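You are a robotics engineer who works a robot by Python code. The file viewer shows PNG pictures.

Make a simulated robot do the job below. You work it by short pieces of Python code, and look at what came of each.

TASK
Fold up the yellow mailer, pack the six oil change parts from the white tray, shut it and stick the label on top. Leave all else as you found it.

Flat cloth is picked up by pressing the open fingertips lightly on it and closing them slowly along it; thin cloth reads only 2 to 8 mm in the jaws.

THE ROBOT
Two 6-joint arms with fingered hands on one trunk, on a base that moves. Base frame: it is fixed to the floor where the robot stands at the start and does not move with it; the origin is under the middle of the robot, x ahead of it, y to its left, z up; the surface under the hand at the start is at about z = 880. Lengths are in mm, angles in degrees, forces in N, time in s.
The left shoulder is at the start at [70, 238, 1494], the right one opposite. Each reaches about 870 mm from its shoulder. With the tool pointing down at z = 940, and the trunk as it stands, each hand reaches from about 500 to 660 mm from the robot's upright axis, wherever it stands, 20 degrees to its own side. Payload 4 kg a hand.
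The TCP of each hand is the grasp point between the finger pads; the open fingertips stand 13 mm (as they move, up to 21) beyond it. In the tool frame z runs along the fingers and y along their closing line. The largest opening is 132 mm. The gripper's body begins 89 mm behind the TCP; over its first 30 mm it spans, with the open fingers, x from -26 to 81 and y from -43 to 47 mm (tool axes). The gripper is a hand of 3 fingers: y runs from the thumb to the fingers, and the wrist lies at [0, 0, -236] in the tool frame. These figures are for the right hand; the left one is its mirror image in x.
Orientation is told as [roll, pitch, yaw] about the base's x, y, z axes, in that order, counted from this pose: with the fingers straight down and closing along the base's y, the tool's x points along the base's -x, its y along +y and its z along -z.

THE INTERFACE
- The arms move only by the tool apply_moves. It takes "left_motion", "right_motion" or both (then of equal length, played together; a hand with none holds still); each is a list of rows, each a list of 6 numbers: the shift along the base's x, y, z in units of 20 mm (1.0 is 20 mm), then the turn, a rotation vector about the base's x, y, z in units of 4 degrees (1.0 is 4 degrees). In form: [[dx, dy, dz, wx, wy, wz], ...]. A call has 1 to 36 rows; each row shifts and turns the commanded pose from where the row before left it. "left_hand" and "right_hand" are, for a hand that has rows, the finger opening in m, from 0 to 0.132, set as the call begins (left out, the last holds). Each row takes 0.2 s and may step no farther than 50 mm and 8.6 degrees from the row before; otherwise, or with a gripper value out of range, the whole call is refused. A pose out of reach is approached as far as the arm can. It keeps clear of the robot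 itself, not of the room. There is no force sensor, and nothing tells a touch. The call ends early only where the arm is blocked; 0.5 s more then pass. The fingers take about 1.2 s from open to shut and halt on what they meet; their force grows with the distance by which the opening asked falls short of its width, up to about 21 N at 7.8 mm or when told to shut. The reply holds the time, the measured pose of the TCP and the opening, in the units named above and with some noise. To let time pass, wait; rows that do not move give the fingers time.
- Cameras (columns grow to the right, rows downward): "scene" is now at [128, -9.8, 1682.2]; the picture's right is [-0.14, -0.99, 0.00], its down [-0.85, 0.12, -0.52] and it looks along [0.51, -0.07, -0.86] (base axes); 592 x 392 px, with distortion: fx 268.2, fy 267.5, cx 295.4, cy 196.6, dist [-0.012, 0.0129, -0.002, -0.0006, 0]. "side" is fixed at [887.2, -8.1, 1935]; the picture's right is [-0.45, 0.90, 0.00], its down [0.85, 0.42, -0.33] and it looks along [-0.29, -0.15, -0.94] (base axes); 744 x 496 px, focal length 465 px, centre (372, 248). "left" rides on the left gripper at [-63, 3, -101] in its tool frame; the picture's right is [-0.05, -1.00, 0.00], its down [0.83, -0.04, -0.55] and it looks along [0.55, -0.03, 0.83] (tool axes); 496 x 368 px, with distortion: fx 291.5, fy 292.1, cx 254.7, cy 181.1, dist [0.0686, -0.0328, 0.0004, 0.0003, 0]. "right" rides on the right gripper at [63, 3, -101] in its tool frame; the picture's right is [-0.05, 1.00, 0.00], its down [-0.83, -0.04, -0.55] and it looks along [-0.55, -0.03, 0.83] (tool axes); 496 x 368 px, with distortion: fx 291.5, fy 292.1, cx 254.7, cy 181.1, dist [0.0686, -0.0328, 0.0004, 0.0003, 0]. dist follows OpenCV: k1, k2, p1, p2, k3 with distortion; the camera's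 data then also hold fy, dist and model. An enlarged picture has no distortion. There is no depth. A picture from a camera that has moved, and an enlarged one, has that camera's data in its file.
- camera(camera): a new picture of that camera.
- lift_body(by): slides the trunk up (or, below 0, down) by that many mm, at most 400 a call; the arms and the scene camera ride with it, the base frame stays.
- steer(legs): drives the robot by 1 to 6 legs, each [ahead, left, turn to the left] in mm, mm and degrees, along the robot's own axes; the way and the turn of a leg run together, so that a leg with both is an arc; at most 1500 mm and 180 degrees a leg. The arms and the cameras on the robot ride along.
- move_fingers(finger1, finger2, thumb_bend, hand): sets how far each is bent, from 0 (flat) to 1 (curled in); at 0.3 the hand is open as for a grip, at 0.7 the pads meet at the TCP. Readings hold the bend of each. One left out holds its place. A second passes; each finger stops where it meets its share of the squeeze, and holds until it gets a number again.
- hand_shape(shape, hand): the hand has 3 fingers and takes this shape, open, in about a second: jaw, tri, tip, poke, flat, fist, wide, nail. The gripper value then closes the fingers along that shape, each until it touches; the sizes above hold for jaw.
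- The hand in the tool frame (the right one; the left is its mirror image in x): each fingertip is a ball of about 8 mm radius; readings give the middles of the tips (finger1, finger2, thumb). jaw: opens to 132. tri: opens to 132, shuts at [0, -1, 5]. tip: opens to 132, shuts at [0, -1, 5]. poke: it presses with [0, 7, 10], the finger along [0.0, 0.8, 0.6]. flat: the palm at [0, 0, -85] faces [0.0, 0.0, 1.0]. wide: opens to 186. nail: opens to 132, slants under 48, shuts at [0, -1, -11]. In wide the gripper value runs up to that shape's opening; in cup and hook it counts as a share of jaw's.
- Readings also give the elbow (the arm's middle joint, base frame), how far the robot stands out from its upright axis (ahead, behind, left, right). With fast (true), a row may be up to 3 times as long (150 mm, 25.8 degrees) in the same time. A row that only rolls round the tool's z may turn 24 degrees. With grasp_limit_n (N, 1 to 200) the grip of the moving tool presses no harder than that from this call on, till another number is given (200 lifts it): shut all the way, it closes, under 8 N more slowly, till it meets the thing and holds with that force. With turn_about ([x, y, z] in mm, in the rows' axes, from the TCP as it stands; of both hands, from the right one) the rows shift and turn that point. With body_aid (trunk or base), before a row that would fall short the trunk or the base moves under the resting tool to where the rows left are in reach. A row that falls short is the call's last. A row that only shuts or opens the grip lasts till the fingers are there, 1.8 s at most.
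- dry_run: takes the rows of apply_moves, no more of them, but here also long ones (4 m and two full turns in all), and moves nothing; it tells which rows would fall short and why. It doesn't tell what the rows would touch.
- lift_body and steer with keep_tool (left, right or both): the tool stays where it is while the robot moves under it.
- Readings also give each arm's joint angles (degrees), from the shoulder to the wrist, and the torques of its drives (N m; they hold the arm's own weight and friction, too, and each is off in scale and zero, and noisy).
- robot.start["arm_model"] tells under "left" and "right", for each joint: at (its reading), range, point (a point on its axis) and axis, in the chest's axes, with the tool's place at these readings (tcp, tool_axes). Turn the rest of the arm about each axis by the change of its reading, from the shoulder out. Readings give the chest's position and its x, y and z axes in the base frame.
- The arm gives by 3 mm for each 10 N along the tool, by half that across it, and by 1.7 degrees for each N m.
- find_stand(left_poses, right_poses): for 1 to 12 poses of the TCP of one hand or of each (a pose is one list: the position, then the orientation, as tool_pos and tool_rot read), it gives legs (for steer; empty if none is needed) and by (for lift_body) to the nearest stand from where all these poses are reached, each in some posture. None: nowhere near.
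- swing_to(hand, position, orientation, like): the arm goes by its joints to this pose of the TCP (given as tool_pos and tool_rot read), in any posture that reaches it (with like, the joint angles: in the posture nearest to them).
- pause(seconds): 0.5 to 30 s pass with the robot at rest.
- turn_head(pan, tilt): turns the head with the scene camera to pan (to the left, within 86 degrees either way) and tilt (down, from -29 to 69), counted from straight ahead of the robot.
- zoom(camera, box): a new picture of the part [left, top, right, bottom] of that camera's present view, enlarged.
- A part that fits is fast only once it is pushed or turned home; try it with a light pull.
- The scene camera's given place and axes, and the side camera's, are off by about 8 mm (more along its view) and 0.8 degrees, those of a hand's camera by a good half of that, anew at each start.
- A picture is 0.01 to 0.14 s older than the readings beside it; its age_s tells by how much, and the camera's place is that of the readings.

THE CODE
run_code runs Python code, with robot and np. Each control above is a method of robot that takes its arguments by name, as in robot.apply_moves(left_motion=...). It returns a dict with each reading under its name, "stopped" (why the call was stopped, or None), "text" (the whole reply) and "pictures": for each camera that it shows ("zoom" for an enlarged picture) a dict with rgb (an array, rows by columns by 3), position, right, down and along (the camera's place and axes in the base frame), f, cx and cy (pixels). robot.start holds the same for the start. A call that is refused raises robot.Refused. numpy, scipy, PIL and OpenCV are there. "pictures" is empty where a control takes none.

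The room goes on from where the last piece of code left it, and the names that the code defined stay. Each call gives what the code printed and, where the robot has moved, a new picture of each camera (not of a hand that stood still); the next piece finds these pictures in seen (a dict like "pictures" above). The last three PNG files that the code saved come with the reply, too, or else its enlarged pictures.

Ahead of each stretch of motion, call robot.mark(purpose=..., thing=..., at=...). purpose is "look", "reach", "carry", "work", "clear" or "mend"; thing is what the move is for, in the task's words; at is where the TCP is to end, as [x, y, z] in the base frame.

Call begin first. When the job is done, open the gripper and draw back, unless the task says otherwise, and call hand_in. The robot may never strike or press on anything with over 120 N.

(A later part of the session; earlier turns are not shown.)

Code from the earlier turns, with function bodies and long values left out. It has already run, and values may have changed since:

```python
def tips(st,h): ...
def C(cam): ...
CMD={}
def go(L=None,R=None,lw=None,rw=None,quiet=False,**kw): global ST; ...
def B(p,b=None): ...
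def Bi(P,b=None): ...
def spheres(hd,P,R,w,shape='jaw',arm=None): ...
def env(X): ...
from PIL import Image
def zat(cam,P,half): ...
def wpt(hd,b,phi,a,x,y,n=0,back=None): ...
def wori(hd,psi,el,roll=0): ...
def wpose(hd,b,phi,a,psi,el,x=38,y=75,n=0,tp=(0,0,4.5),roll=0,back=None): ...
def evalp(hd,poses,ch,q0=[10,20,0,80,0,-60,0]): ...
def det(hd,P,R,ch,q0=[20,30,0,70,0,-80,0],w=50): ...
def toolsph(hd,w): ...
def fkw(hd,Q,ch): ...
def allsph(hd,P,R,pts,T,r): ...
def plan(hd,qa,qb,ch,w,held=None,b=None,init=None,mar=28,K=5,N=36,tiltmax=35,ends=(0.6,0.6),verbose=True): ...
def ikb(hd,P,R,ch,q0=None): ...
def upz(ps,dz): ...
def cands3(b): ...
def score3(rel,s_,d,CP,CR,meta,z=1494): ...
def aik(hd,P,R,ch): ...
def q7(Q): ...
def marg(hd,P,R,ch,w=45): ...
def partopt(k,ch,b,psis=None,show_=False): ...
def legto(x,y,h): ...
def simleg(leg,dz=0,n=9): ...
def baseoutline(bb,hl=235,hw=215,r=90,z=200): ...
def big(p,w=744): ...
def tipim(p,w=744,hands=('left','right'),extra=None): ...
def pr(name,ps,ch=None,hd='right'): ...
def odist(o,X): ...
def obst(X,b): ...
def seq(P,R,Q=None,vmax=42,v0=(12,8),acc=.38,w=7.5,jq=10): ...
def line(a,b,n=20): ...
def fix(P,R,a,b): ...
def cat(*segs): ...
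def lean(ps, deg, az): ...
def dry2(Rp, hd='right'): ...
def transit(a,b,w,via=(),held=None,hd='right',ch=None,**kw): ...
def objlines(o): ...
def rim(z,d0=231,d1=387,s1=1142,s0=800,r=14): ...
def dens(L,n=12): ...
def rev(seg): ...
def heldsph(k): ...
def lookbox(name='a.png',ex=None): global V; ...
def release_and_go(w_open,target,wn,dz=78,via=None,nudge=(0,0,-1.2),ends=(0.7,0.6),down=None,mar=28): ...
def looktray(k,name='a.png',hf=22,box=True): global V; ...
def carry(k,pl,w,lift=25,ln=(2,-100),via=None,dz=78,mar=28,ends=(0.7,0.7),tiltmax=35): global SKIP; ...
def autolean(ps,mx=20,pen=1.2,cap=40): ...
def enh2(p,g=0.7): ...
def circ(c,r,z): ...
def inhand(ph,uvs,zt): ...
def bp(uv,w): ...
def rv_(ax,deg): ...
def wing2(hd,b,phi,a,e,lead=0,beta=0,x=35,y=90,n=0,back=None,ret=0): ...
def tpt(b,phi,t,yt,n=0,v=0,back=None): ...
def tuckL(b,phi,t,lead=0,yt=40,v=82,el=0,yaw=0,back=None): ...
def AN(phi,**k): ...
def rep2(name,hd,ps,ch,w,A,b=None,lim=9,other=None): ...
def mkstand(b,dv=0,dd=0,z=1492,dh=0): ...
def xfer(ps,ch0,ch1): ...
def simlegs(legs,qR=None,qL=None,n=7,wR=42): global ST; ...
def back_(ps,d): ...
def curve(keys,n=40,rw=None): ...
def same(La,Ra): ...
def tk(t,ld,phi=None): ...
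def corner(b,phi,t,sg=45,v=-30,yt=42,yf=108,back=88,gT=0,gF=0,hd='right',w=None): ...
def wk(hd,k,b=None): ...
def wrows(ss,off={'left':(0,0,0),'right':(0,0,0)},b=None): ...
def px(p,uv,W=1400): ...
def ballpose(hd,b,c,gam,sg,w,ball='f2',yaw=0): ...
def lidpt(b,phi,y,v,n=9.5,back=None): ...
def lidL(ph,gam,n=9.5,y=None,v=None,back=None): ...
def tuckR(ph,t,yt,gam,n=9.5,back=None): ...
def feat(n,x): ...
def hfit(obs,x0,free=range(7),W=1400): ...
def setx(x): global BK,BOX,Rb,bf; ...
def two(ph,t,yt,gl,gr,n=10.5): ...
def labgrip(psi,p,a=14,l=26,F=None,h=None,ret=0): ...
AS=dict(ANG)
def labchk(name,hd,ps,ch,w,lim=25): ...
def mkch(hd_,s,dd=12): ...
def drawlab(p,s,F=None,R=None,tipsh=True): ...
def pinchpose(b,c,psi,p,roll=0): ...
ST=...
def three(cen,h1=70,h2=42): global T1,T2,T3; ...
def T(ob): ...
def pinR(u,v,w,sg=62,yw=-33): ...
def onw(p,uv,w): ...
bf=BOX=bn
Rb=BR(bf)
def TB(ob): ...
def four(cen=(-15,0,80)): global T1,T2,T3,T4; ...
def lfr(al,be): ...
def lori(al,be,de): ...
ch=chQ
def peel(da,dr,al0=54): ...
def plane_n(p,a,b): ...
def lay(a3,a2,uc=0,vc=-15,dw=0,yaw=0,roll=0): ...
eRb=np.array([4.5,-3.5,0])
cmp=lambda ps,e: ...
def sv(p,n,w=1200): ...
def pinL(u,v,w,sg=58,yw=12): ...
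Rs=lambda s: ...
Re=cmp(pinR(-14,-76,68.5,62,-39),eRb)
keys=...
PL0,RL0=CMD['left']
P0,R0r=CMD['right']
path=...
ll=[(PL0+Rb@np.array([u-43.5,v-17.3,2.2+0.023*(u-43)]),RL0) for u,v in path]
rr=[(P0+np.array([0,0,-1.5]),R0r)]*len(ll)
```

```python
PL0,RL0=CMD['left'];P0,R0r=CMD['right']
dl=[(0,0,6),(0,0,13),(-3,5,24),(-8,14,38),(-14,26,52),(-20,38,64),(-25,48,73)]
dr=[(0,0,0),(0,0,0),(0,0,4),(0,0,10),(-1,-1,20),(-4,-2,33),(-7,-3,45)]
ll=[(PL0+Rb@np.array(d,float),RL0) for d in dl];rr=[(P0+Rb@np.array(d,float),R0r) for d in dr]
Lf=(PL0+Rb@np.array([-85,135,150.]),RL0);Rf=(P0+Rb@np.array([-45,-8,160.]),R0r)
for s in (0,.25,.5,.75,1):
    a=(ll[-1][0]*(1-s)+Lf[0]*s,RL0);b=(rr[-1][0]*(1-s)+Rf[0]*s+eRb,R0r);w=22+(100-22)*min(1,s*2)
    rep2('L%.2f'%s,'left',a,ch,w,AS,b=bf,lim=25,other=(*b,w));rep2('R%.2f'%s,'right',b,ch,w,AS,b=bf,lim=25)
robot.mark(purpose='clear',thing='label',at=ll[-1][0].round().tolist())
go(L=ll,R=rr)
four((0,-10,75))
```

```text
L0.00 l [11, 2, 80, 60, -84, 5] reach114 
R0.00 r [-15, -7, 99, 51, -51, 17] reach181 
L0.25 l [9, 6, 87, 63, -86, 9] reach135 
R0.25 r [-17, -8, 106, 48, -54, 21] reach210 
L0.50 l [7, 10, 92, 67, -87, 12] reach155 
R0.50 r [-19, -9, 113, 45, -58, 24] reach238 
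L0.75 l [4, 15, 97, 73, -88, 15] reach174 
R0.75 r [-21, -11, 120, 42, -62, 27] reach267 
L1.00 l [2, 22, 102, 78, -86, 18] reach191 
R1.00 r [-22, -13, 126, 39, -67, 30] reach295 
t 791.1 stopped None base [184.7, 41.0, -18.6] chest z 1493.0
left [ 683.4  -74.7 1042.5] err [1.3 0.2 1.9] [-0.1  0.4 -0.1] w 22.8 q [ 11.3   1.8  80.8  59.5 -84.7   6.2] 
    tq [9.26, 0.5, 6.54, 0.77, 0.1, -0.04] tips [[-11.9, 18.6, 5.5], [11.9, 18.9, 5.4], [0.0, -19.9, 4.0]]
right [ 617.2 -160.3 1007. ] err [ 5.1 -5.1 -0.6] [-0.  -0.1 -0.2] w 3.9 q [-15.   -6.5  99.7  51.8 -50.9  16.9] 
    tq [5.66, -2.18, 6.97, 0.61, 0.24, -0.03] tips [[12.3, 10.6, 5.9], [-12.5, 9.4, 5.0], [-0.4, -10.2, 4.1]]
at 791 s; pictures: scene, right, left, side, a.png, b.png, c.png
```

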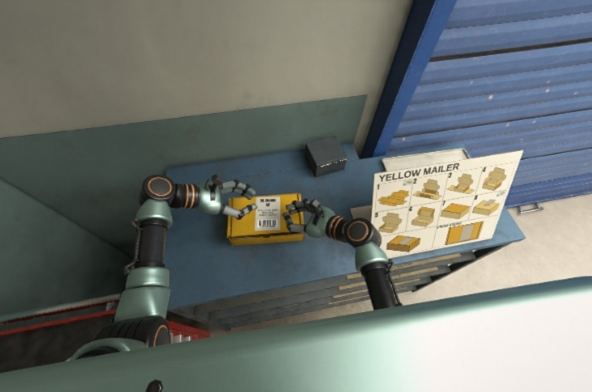

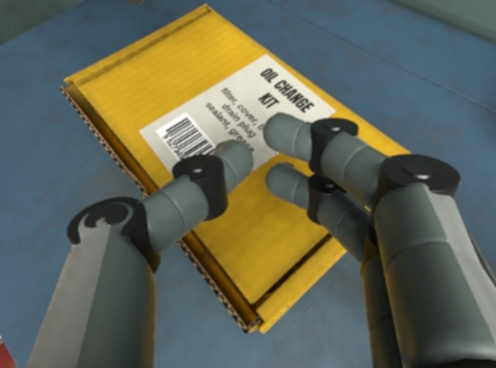

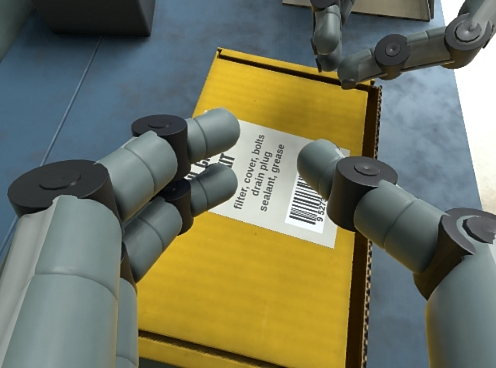

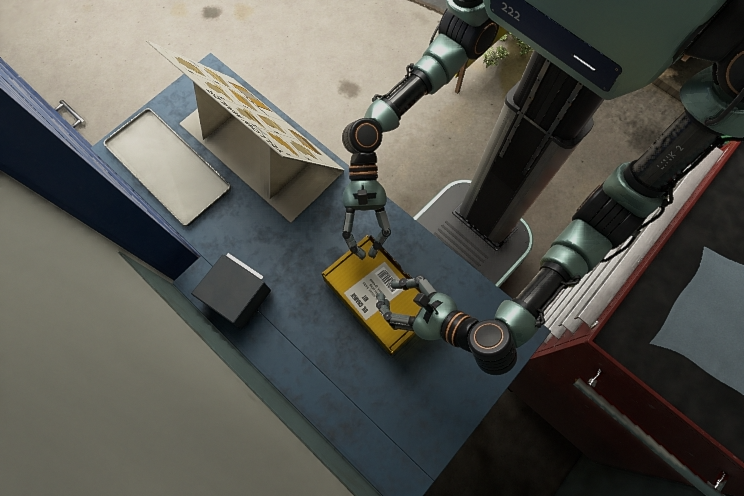

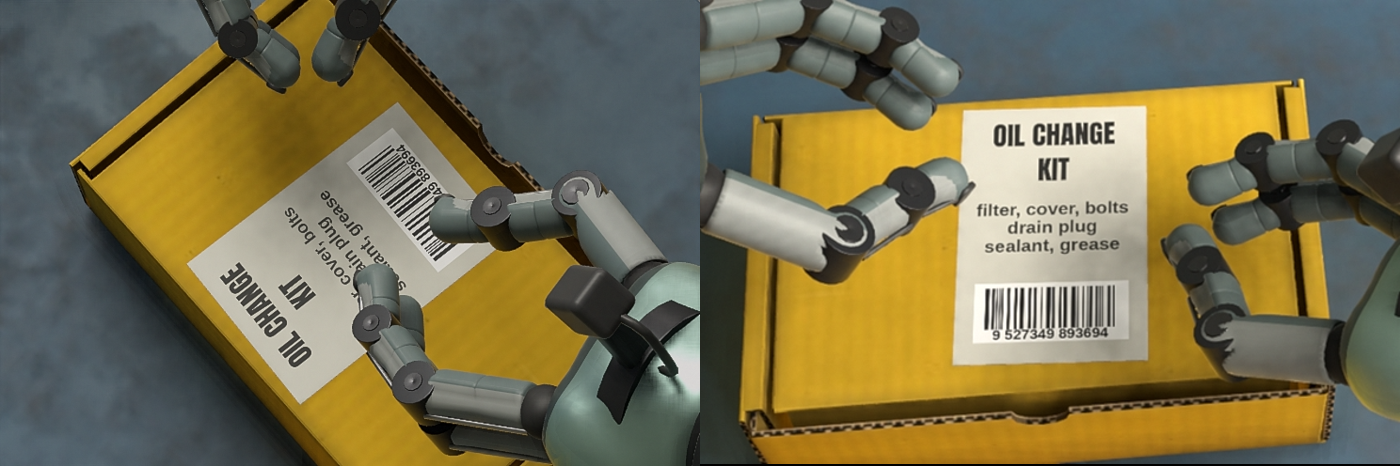

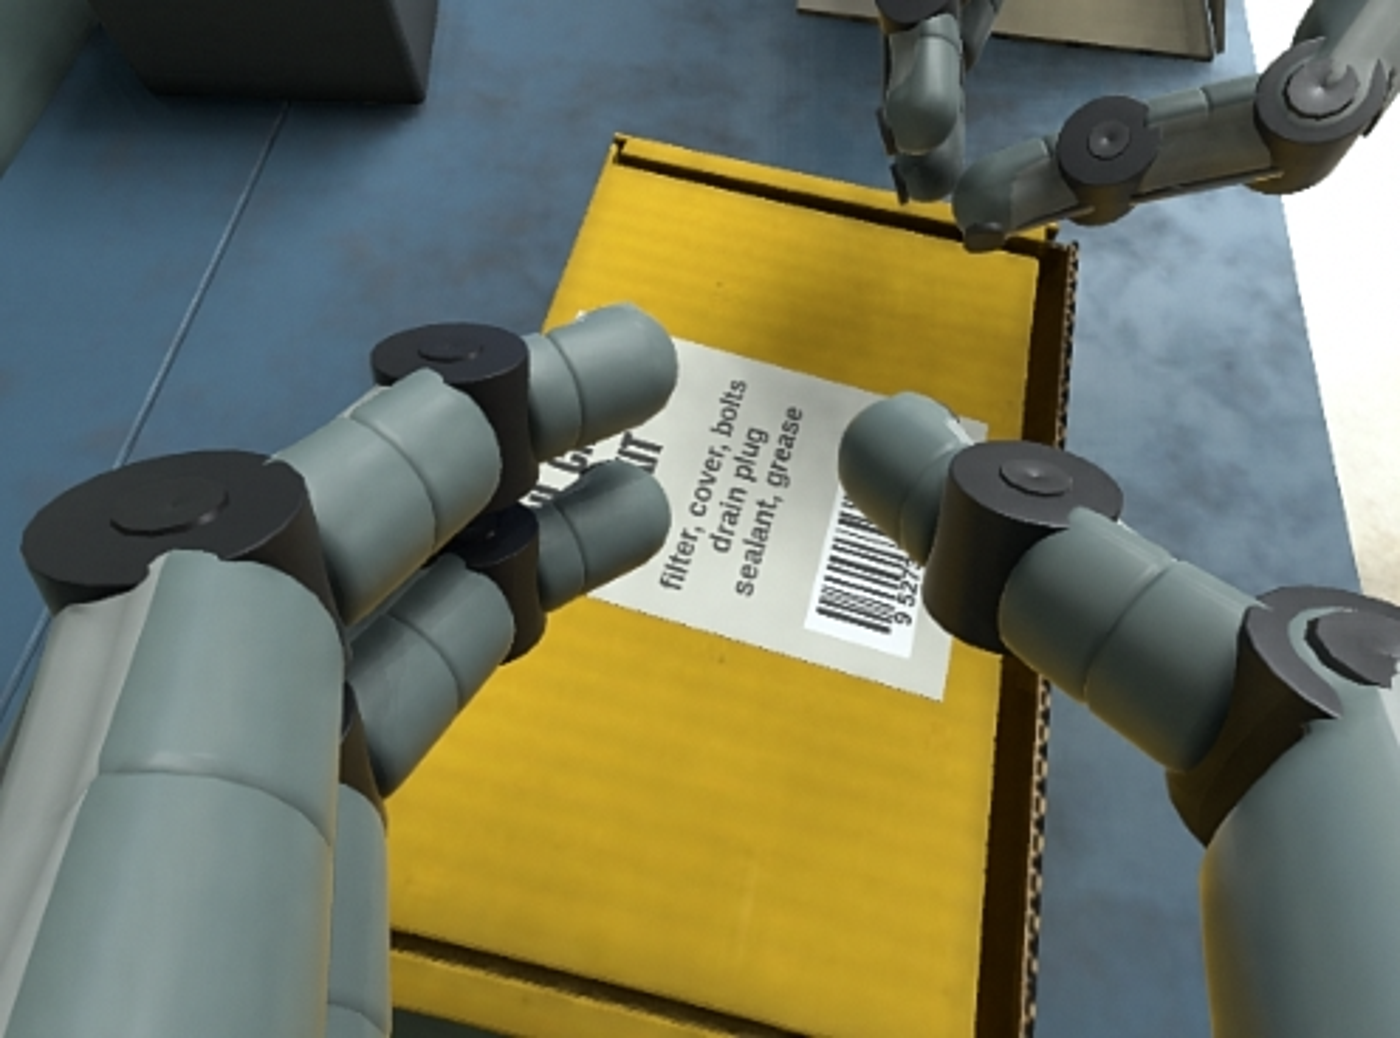

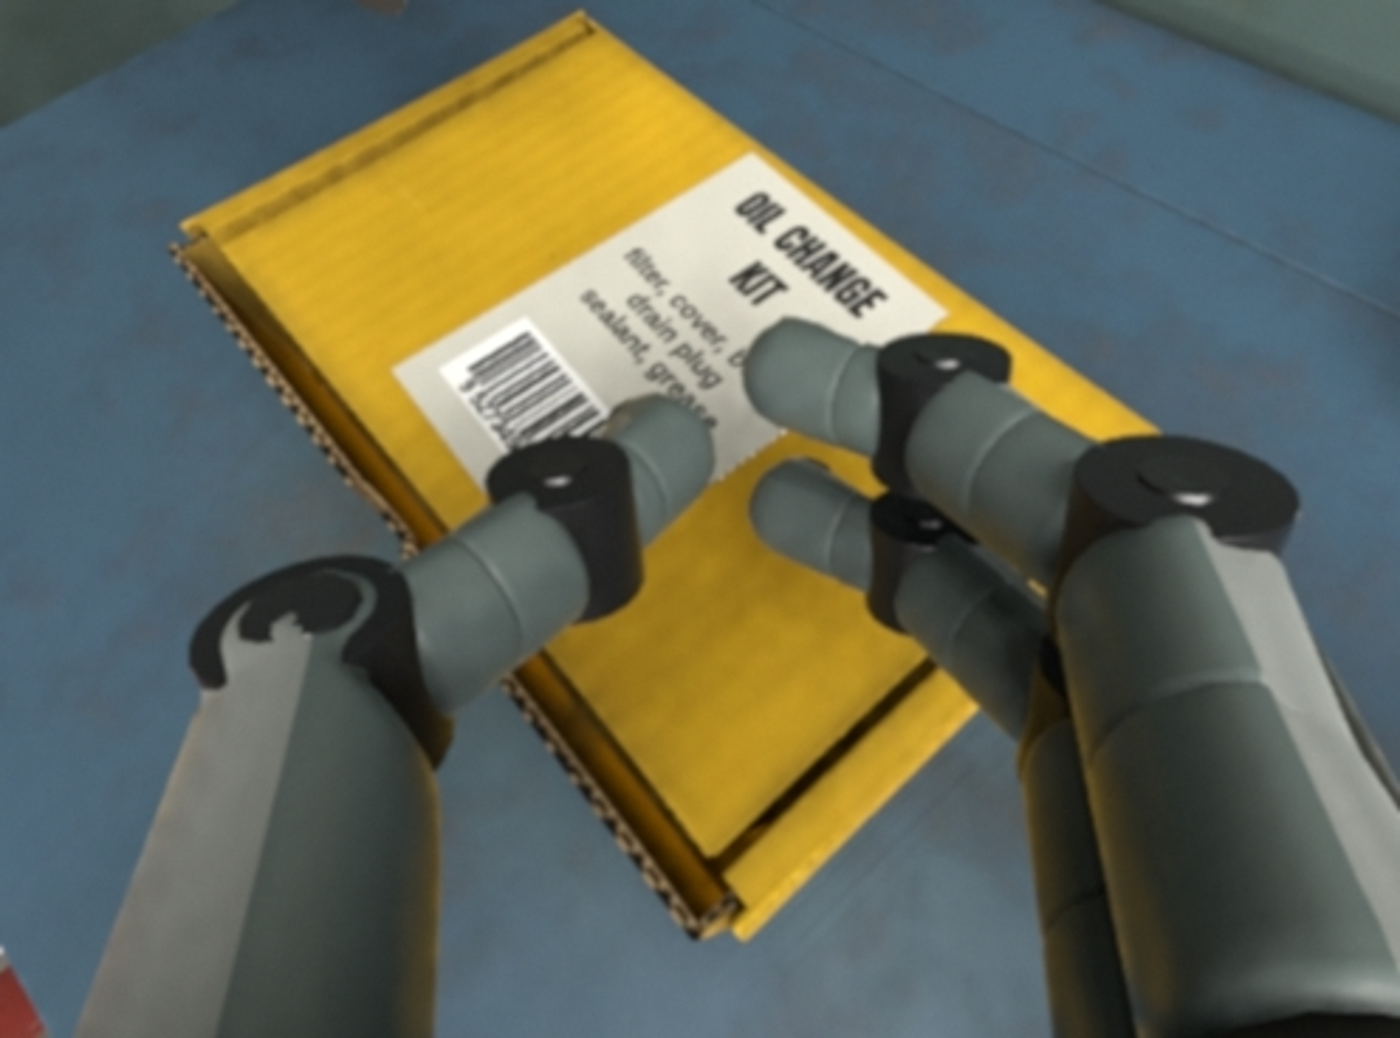

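```python
PL0,RL0=CMD['left'];P0,R0r=CMD['right']
Lf=(PL0+Rb@np.array([-65,85,85.]),RL0);Rf=(P0+Rb@np.array([-55,-32,120.]),R0r)
for s in (0,.25,.5,.75,1):
    a=(PL0*(1-s)+Lf[0]*s,RL0);b=(P0*(1-s)+Rf[0]*s+eRb,R0r);w=22+(100-22)*min(1,s*2)
    rep2('L%.2f'%s,'left',a,ch,w,AS,b=bf,lim=25,other=(*b,w));rep2('R%.2f'%s,'right',b,ch,w,AS,b=bf,lim=25)
    Q,re=aik('right',*b,ch);_,_,pt=fkw('right',Q,ch);N,X,r=spheres('right',*b,w,'jaw',pt[0]);print('   ',{k:round(float((d-r).min())) for k,d in env(X).items()})
ll=seq(*line((PL0,RL0),Lf),vmax=28,v0=(14,8));rr=seq(*line((P0,R0r),Rf),vmax=28,v0=(14,8))
print(len(ll),len(rr))
```

```text
L0.00 l [11, 2, 80, 60, -84, 5] reach114 
R0.00 r [-15, -7, 99, 51, -51, 17] reach181 
    {'table': 107, 'chest': 444, 'handle': 501, 'wall': 305, 'sign': 80, 'disp': 202}
L0.25 l [9, 6, 87, 63, -86, 9] reach137 
R0.25 r [-18, -7, 107, 49, -54, 21] reach214 
    {'table': 137, 'chest': 440, 'handle': 497, 'wall': 306, 'sign': 97, 'disp': 209}
L0.50 l [6, 10, 94, 68, -88, 13] reach160 
R0.50 r [-21, -6, 115, 47, -58, 26] reach247 
    {'table': 167, 'chest': 432, 'handle': 497, 'wall': 307, 'sign': 104, 'disp': 213}
L0.75 l [4, 16, 99, 73, -88, 16] reach180 
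R0.75 r [-23, -5, 122, 46, -61, 30] reach280 
    {'table': 197, 'chest': 443, 'handle': 512, 'wall': 321, 'sign': 115, 'disp': 238}
L1.00 l [2, 22, 104, 79, -86, 19] reach200 
R1.00 r [-25, -4, 129, 45, -64, 34] reach312 
    {'table': 227, 'chest': 457, 'handle': 530, 'wall': 336, 'sign': 115, 'disp': 264}
7 7
at 791 s; pictures: none, as the robot has not moved
```

```python
robot.mark(purpose='clear',thing='yellow mailer',at=Lf[0].round().tolist())
go(L=ll,R=rr,lw=110,rw=110)
cen=B([0,0,55],bf)
T1=zat('side',cen,62);T2=zat('scene',cen,46)
sv(T1,'a.png',1400);sv(T2,'b.png',1400)
sv(robot.zoom(camera='side',box=[60,20,560,400])['pictures']['zoom'],'c.png',1400)
```

```text
t 793.5 stopped None base [184.7, 41.0, -18.6] chest z 1492.7
left [ 658.9   26.9 1125.2] err [ 4.4 -1.6 -0.4] [-0.1  0.4 -0.1] w 109.5 q [  2.1  21.7 104.   78.4 -87.1  20.1] 
    tq [6.98, 5.07, 5.8, 0.68, 0.24, 0.03] tips [[-12.1, 62.0, 5.4], [11.8, 63.0, 5.8], [0.7, -63.9, 4.3]]
right [ 553.4 -166.3 1124.4] err [ 4.4 -2.6 -3.2] [-0.1 -0.2 -0.2] w 109.7 q [-26.1  -2.4 129.5  46.2 -62.7  34.5] 
    tq [1.09, -0.58, 7.67, 0.57, 0.59, 0.02] tips [[11.9, 62.4, 5.6], [-12.2, 63.0, 5.1], [0.3, -64.1, 4.1]]
at 794 s; pictures: scene, right, left, side, a.png, b.png, c.png
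```

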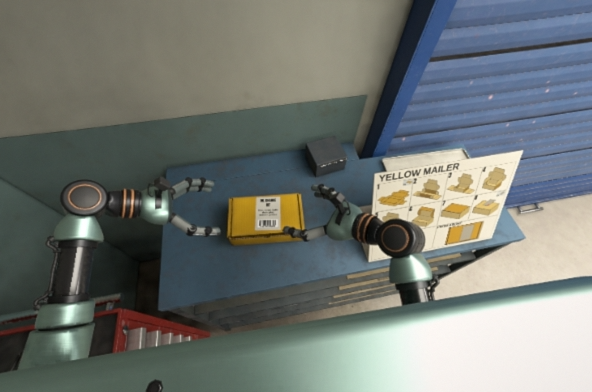

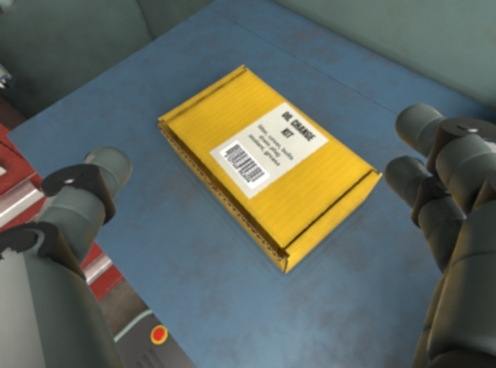

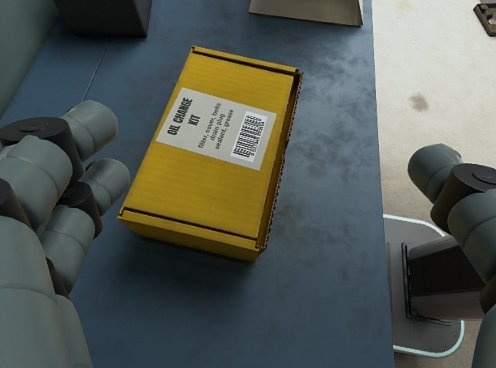

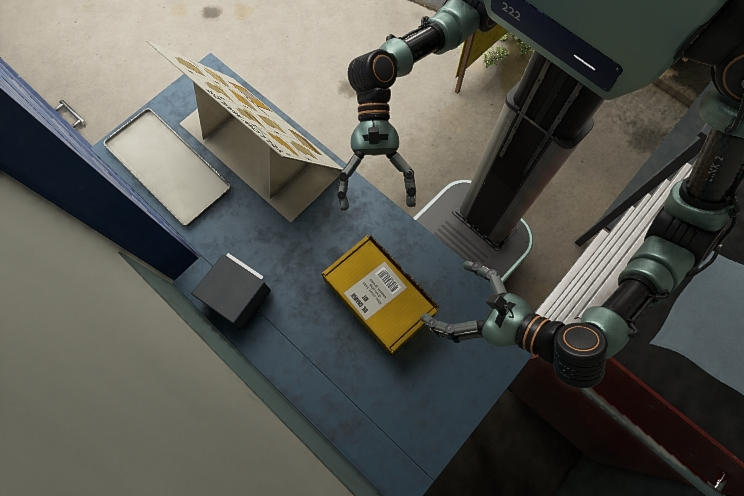

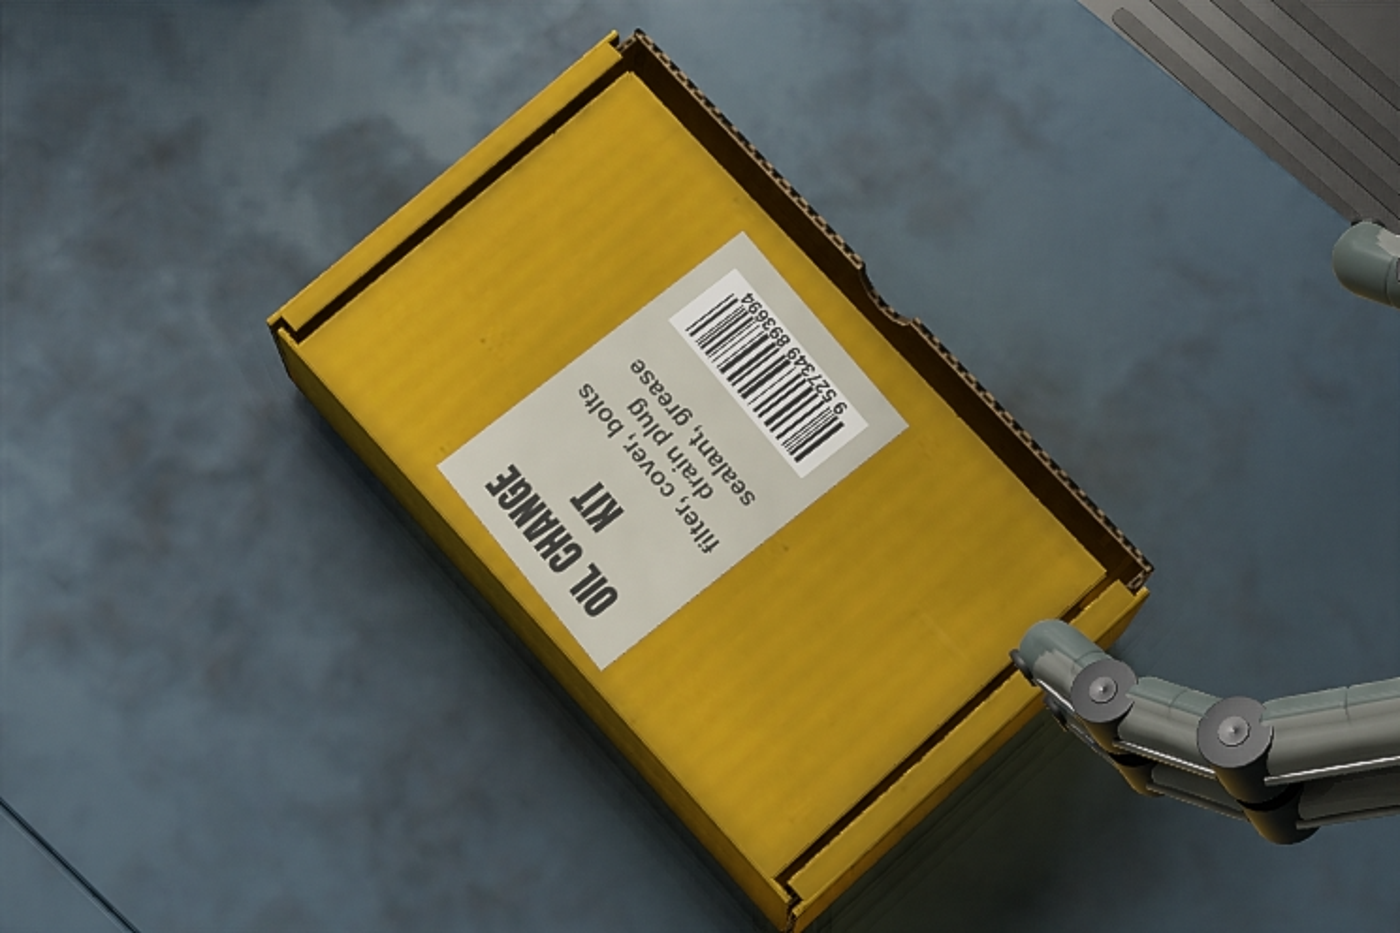

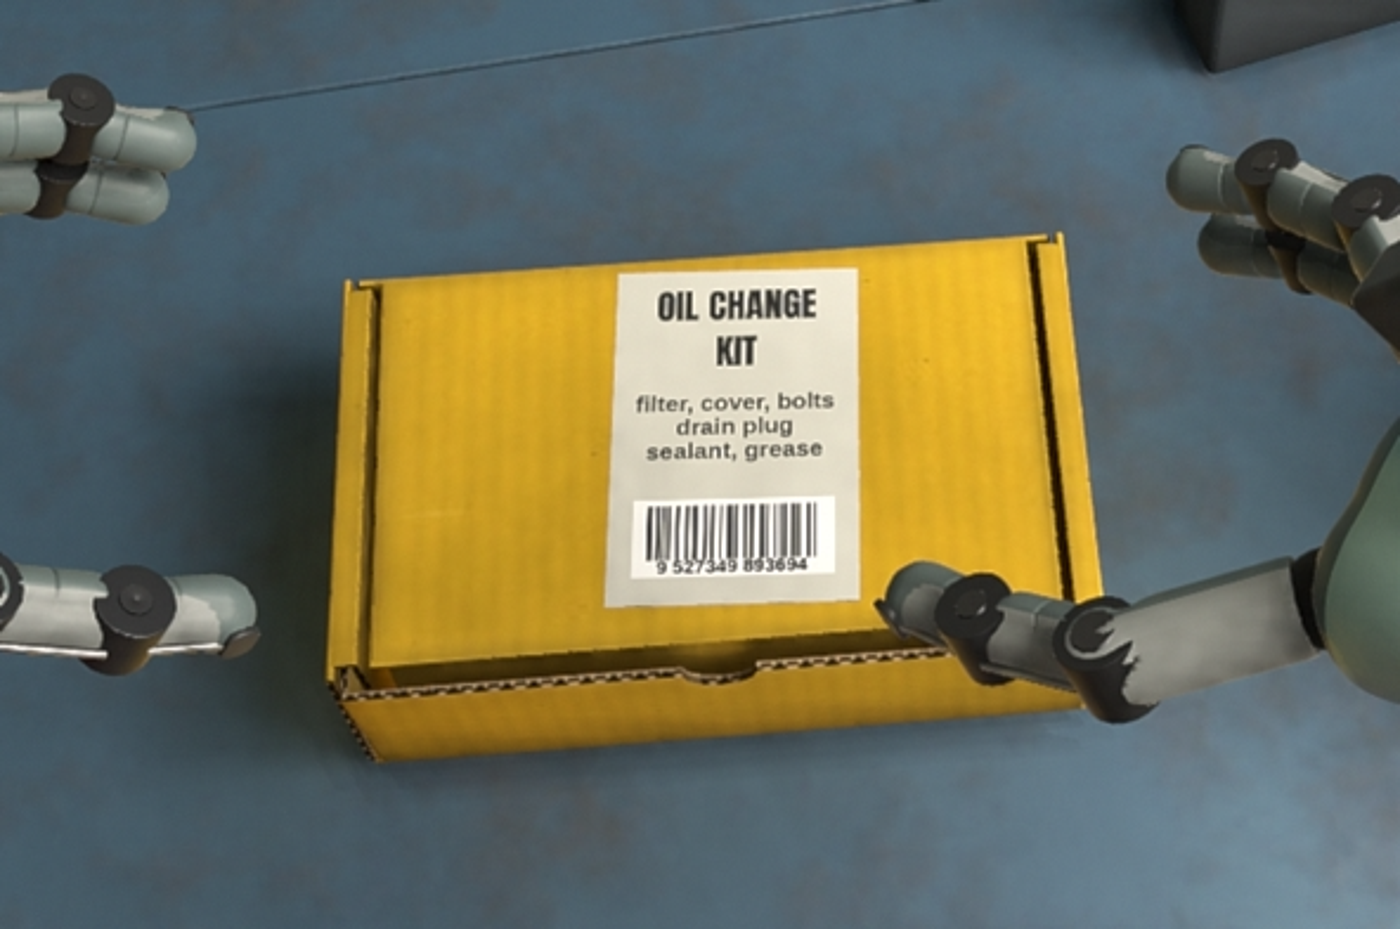

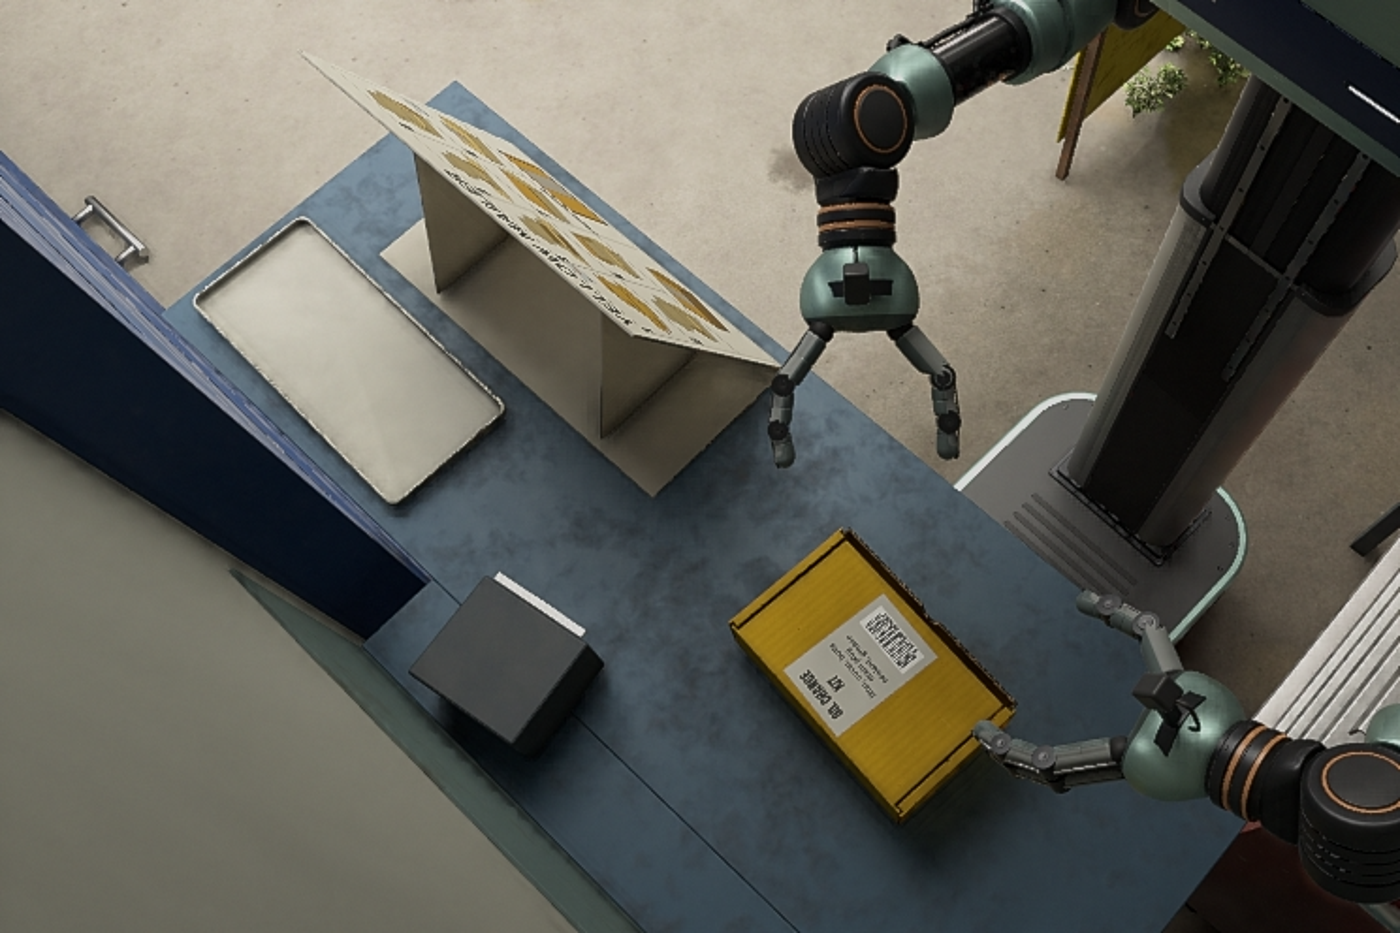

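```python
ST=robot.pause(seconds=5)
T1b=zat('side',cen,62)
print('change in box picture',np.abs(T1b['rgb'].astype(float)-T1['rgb'].astype(float)).mean().round(2))
s0=robot.start['pictures']['side']['rgb'];s1=C('side')['rgb']
W=Image.new('RGB',(1488,496));W.paste(Image.fromarray(s0),(0,0));W.paste(Image.fromarray(s1),(744,0));W.save('a.png')
sv(robot.zoom(camera='left',box=[100,30,330,280])['pictures']['zoom'],'b.png',1200)
sv(robot.zoom(camera='scene',box=[360,140,530,270])['pictures']['zoom'],'c.png',1300)
for n_,uv in (('BL',(603,671)),('BR',(437,466)),('FR',(743,231)),('FL',(909,426))): print(n_,Bi(onw(T1,uv,68.5 if n_[0]=='B' else 66),bf).round(1))
```

```text
change in box picture 1.03
BL [62.6 27.4 68.5]
BR [ 59.3 -49.1  68.5]
FR [-55.  -43.9  66. ]
FL [-51.4  32.2  66. ]
at 799 s; pictures: scene, side, a.png, b.png, c.png
```

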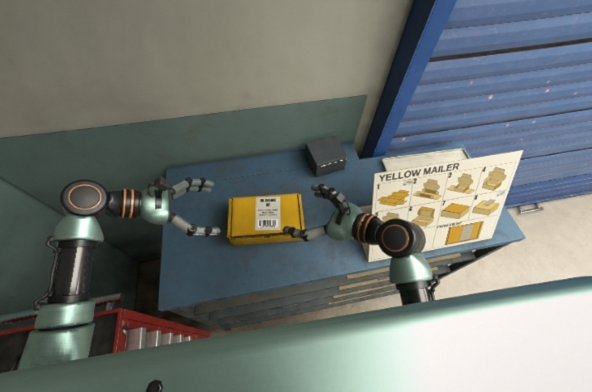

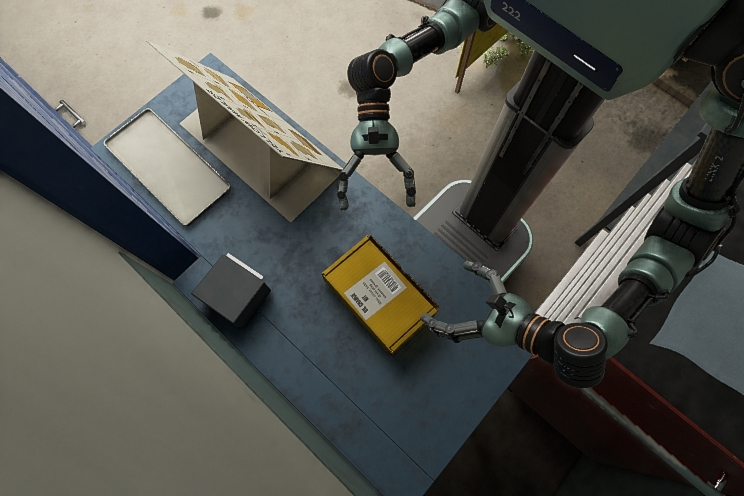

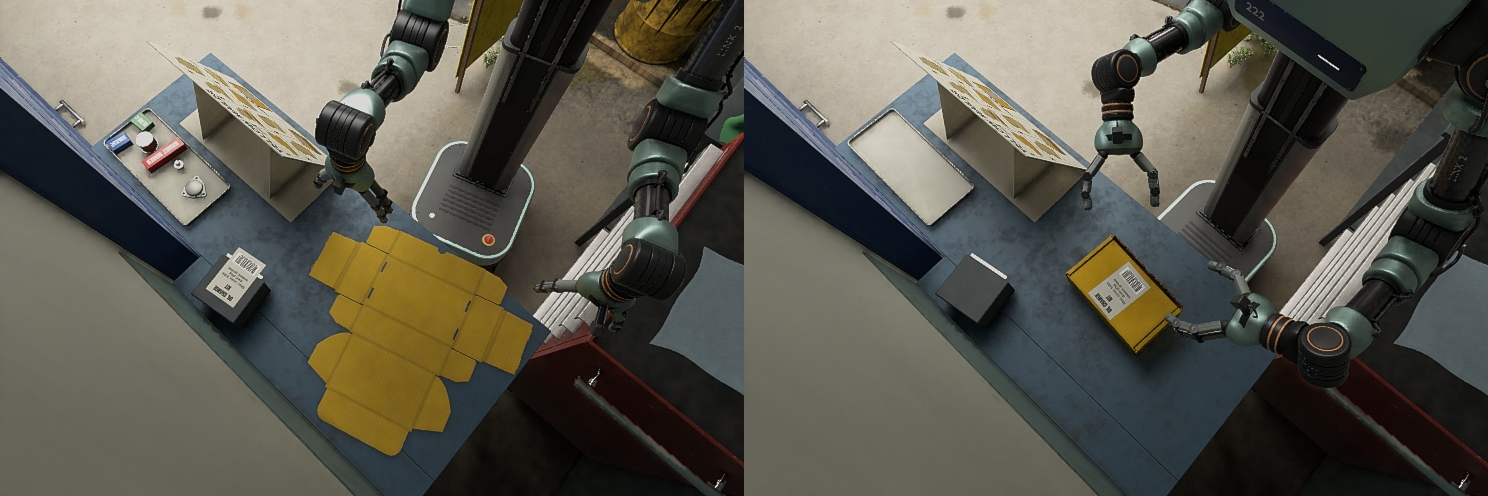

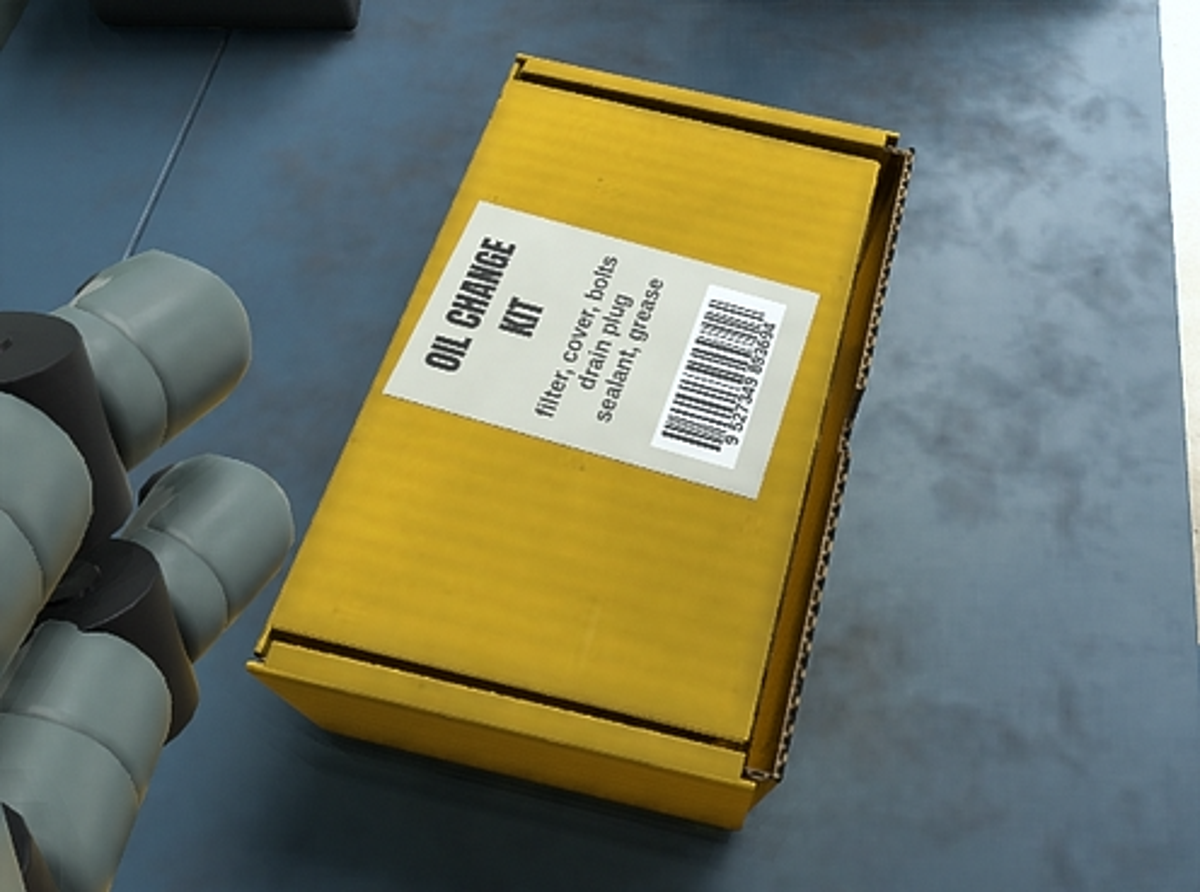

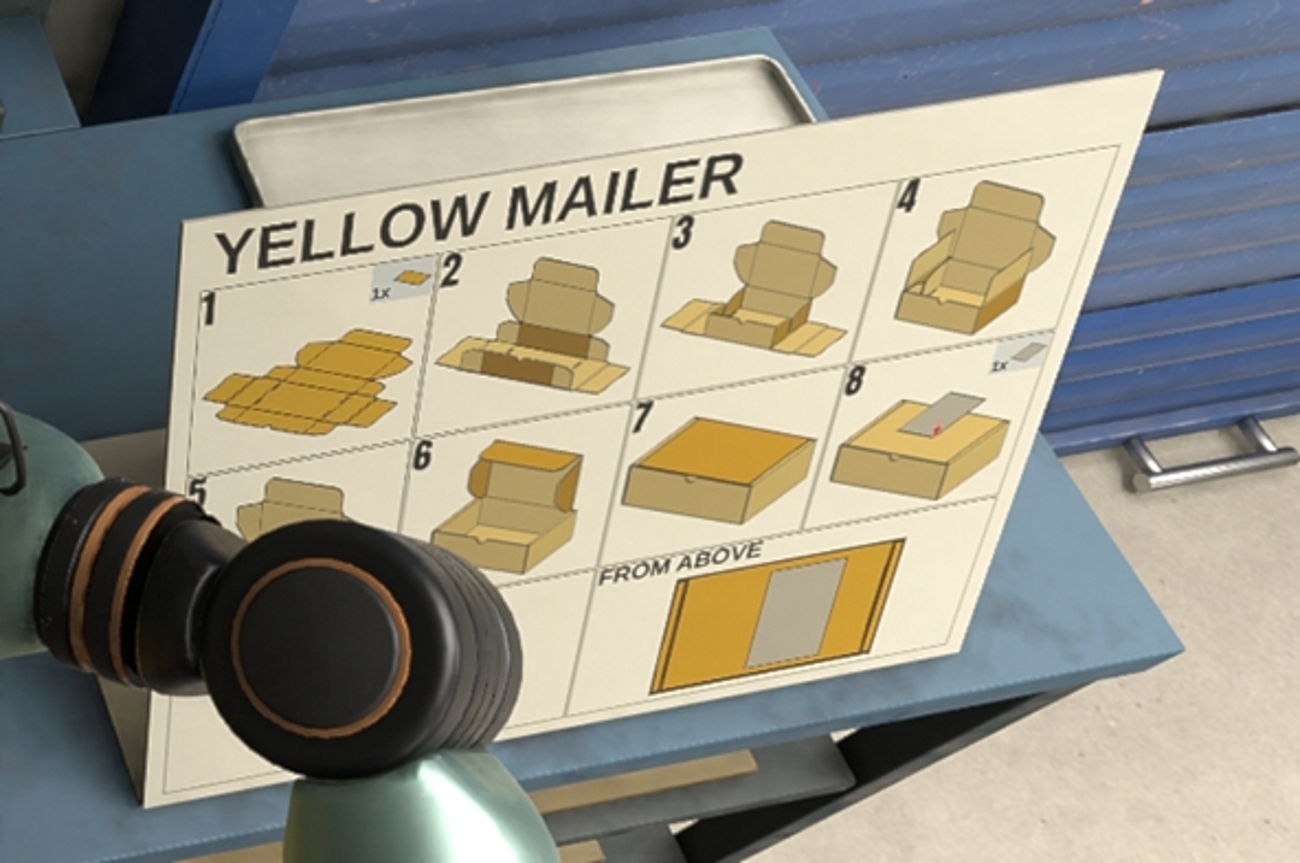

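```python
zs=robot.zoom(camera='scene',box=[438,214,488,250])['pictures']['zoom'];sv(zs,'a.png',1400);print(zs['rgb'].shape)
```

```text
(393, 592, 3)
at 799 s; pictures: a.png
```

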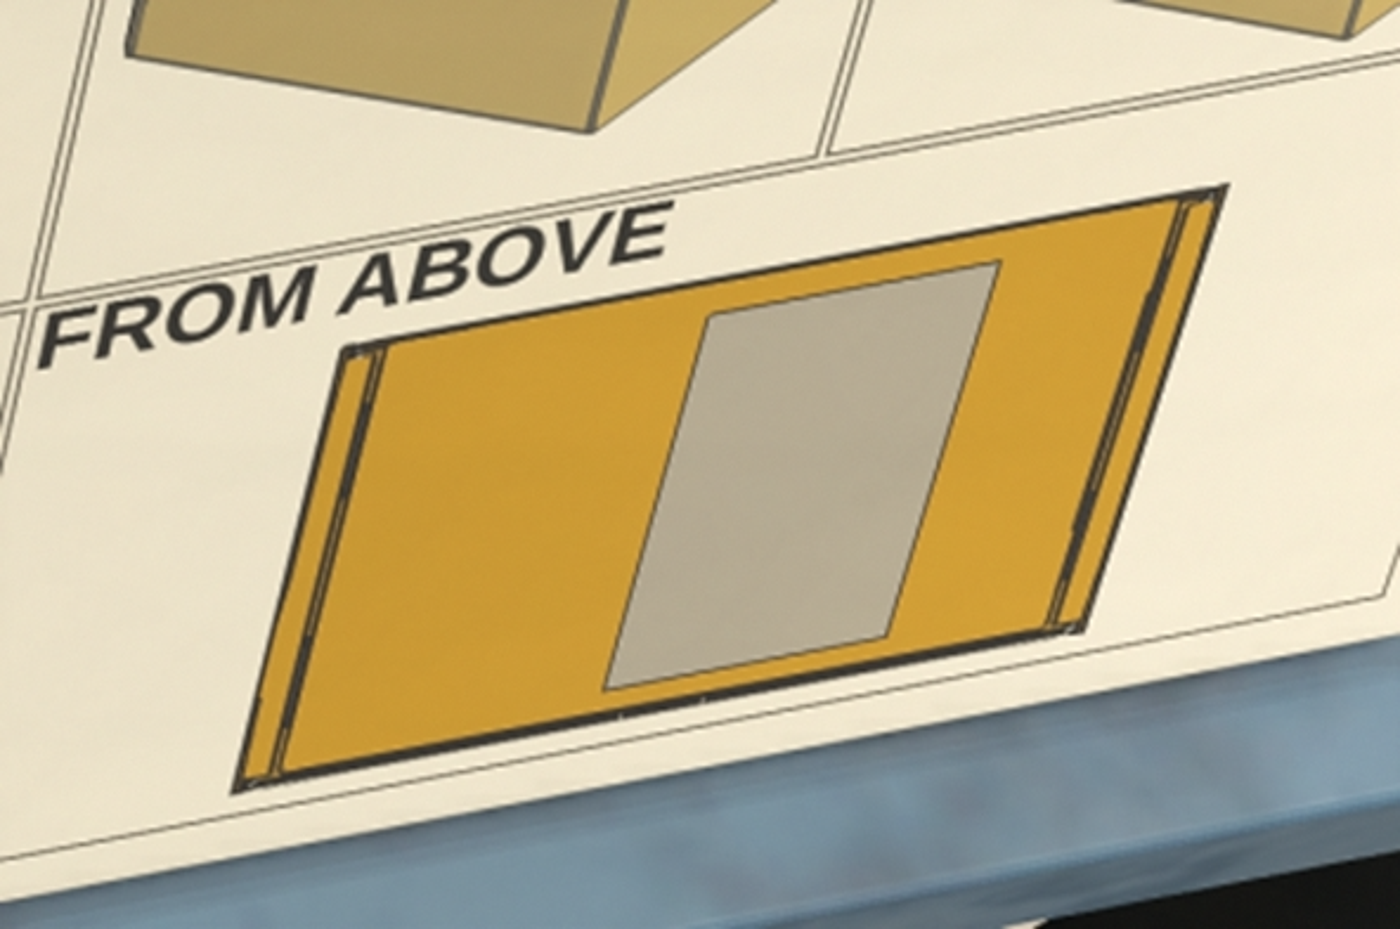

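```python
import cv2
H=cv2.getPerspectiveTransform(np.float32([(342,347),(1228,184),(1084,632),(232,795)]),np.float32([(68,115),(68,-115),(-68,-115),(-68,115)]))
q=cv2.perspectiveTransform(np.float32([[(709,315),(1001,260),(887,636),(604,690)]]),H)[0];print('sign',q.round(1),q.mean(0).round(1))
H2=cv2.getPerspectiveTransform(np.float32([(788,880),(301,344),(631,71),(1106,571)]),np.float32([(64,103),(64,-103),(-64,-103),(-64,103)]))
q2=cv2.perspectiveTransform(np.float32([[(603,671),(437,466),(743,231),(909,426)]]),H2)[0];print('real',q2.round(1),q2.mean(0).round(1))
```

```text
sign [[ 57.1  17.9]
 [ 57.4 -58.3]
 [-56.7 -58.3]
 [-56.7  18.1]] [  0.3 -20.1]
real [[ 63.   25.4]
 [ 58.7 -50. ]
 [-55.  -43.4]
 [-50.9  32.9]] [ 4.  -8.8]
at 799 s; pictures: none, as the robot has not moved
```

Request:
hand_in()

```text
Handed in.
```

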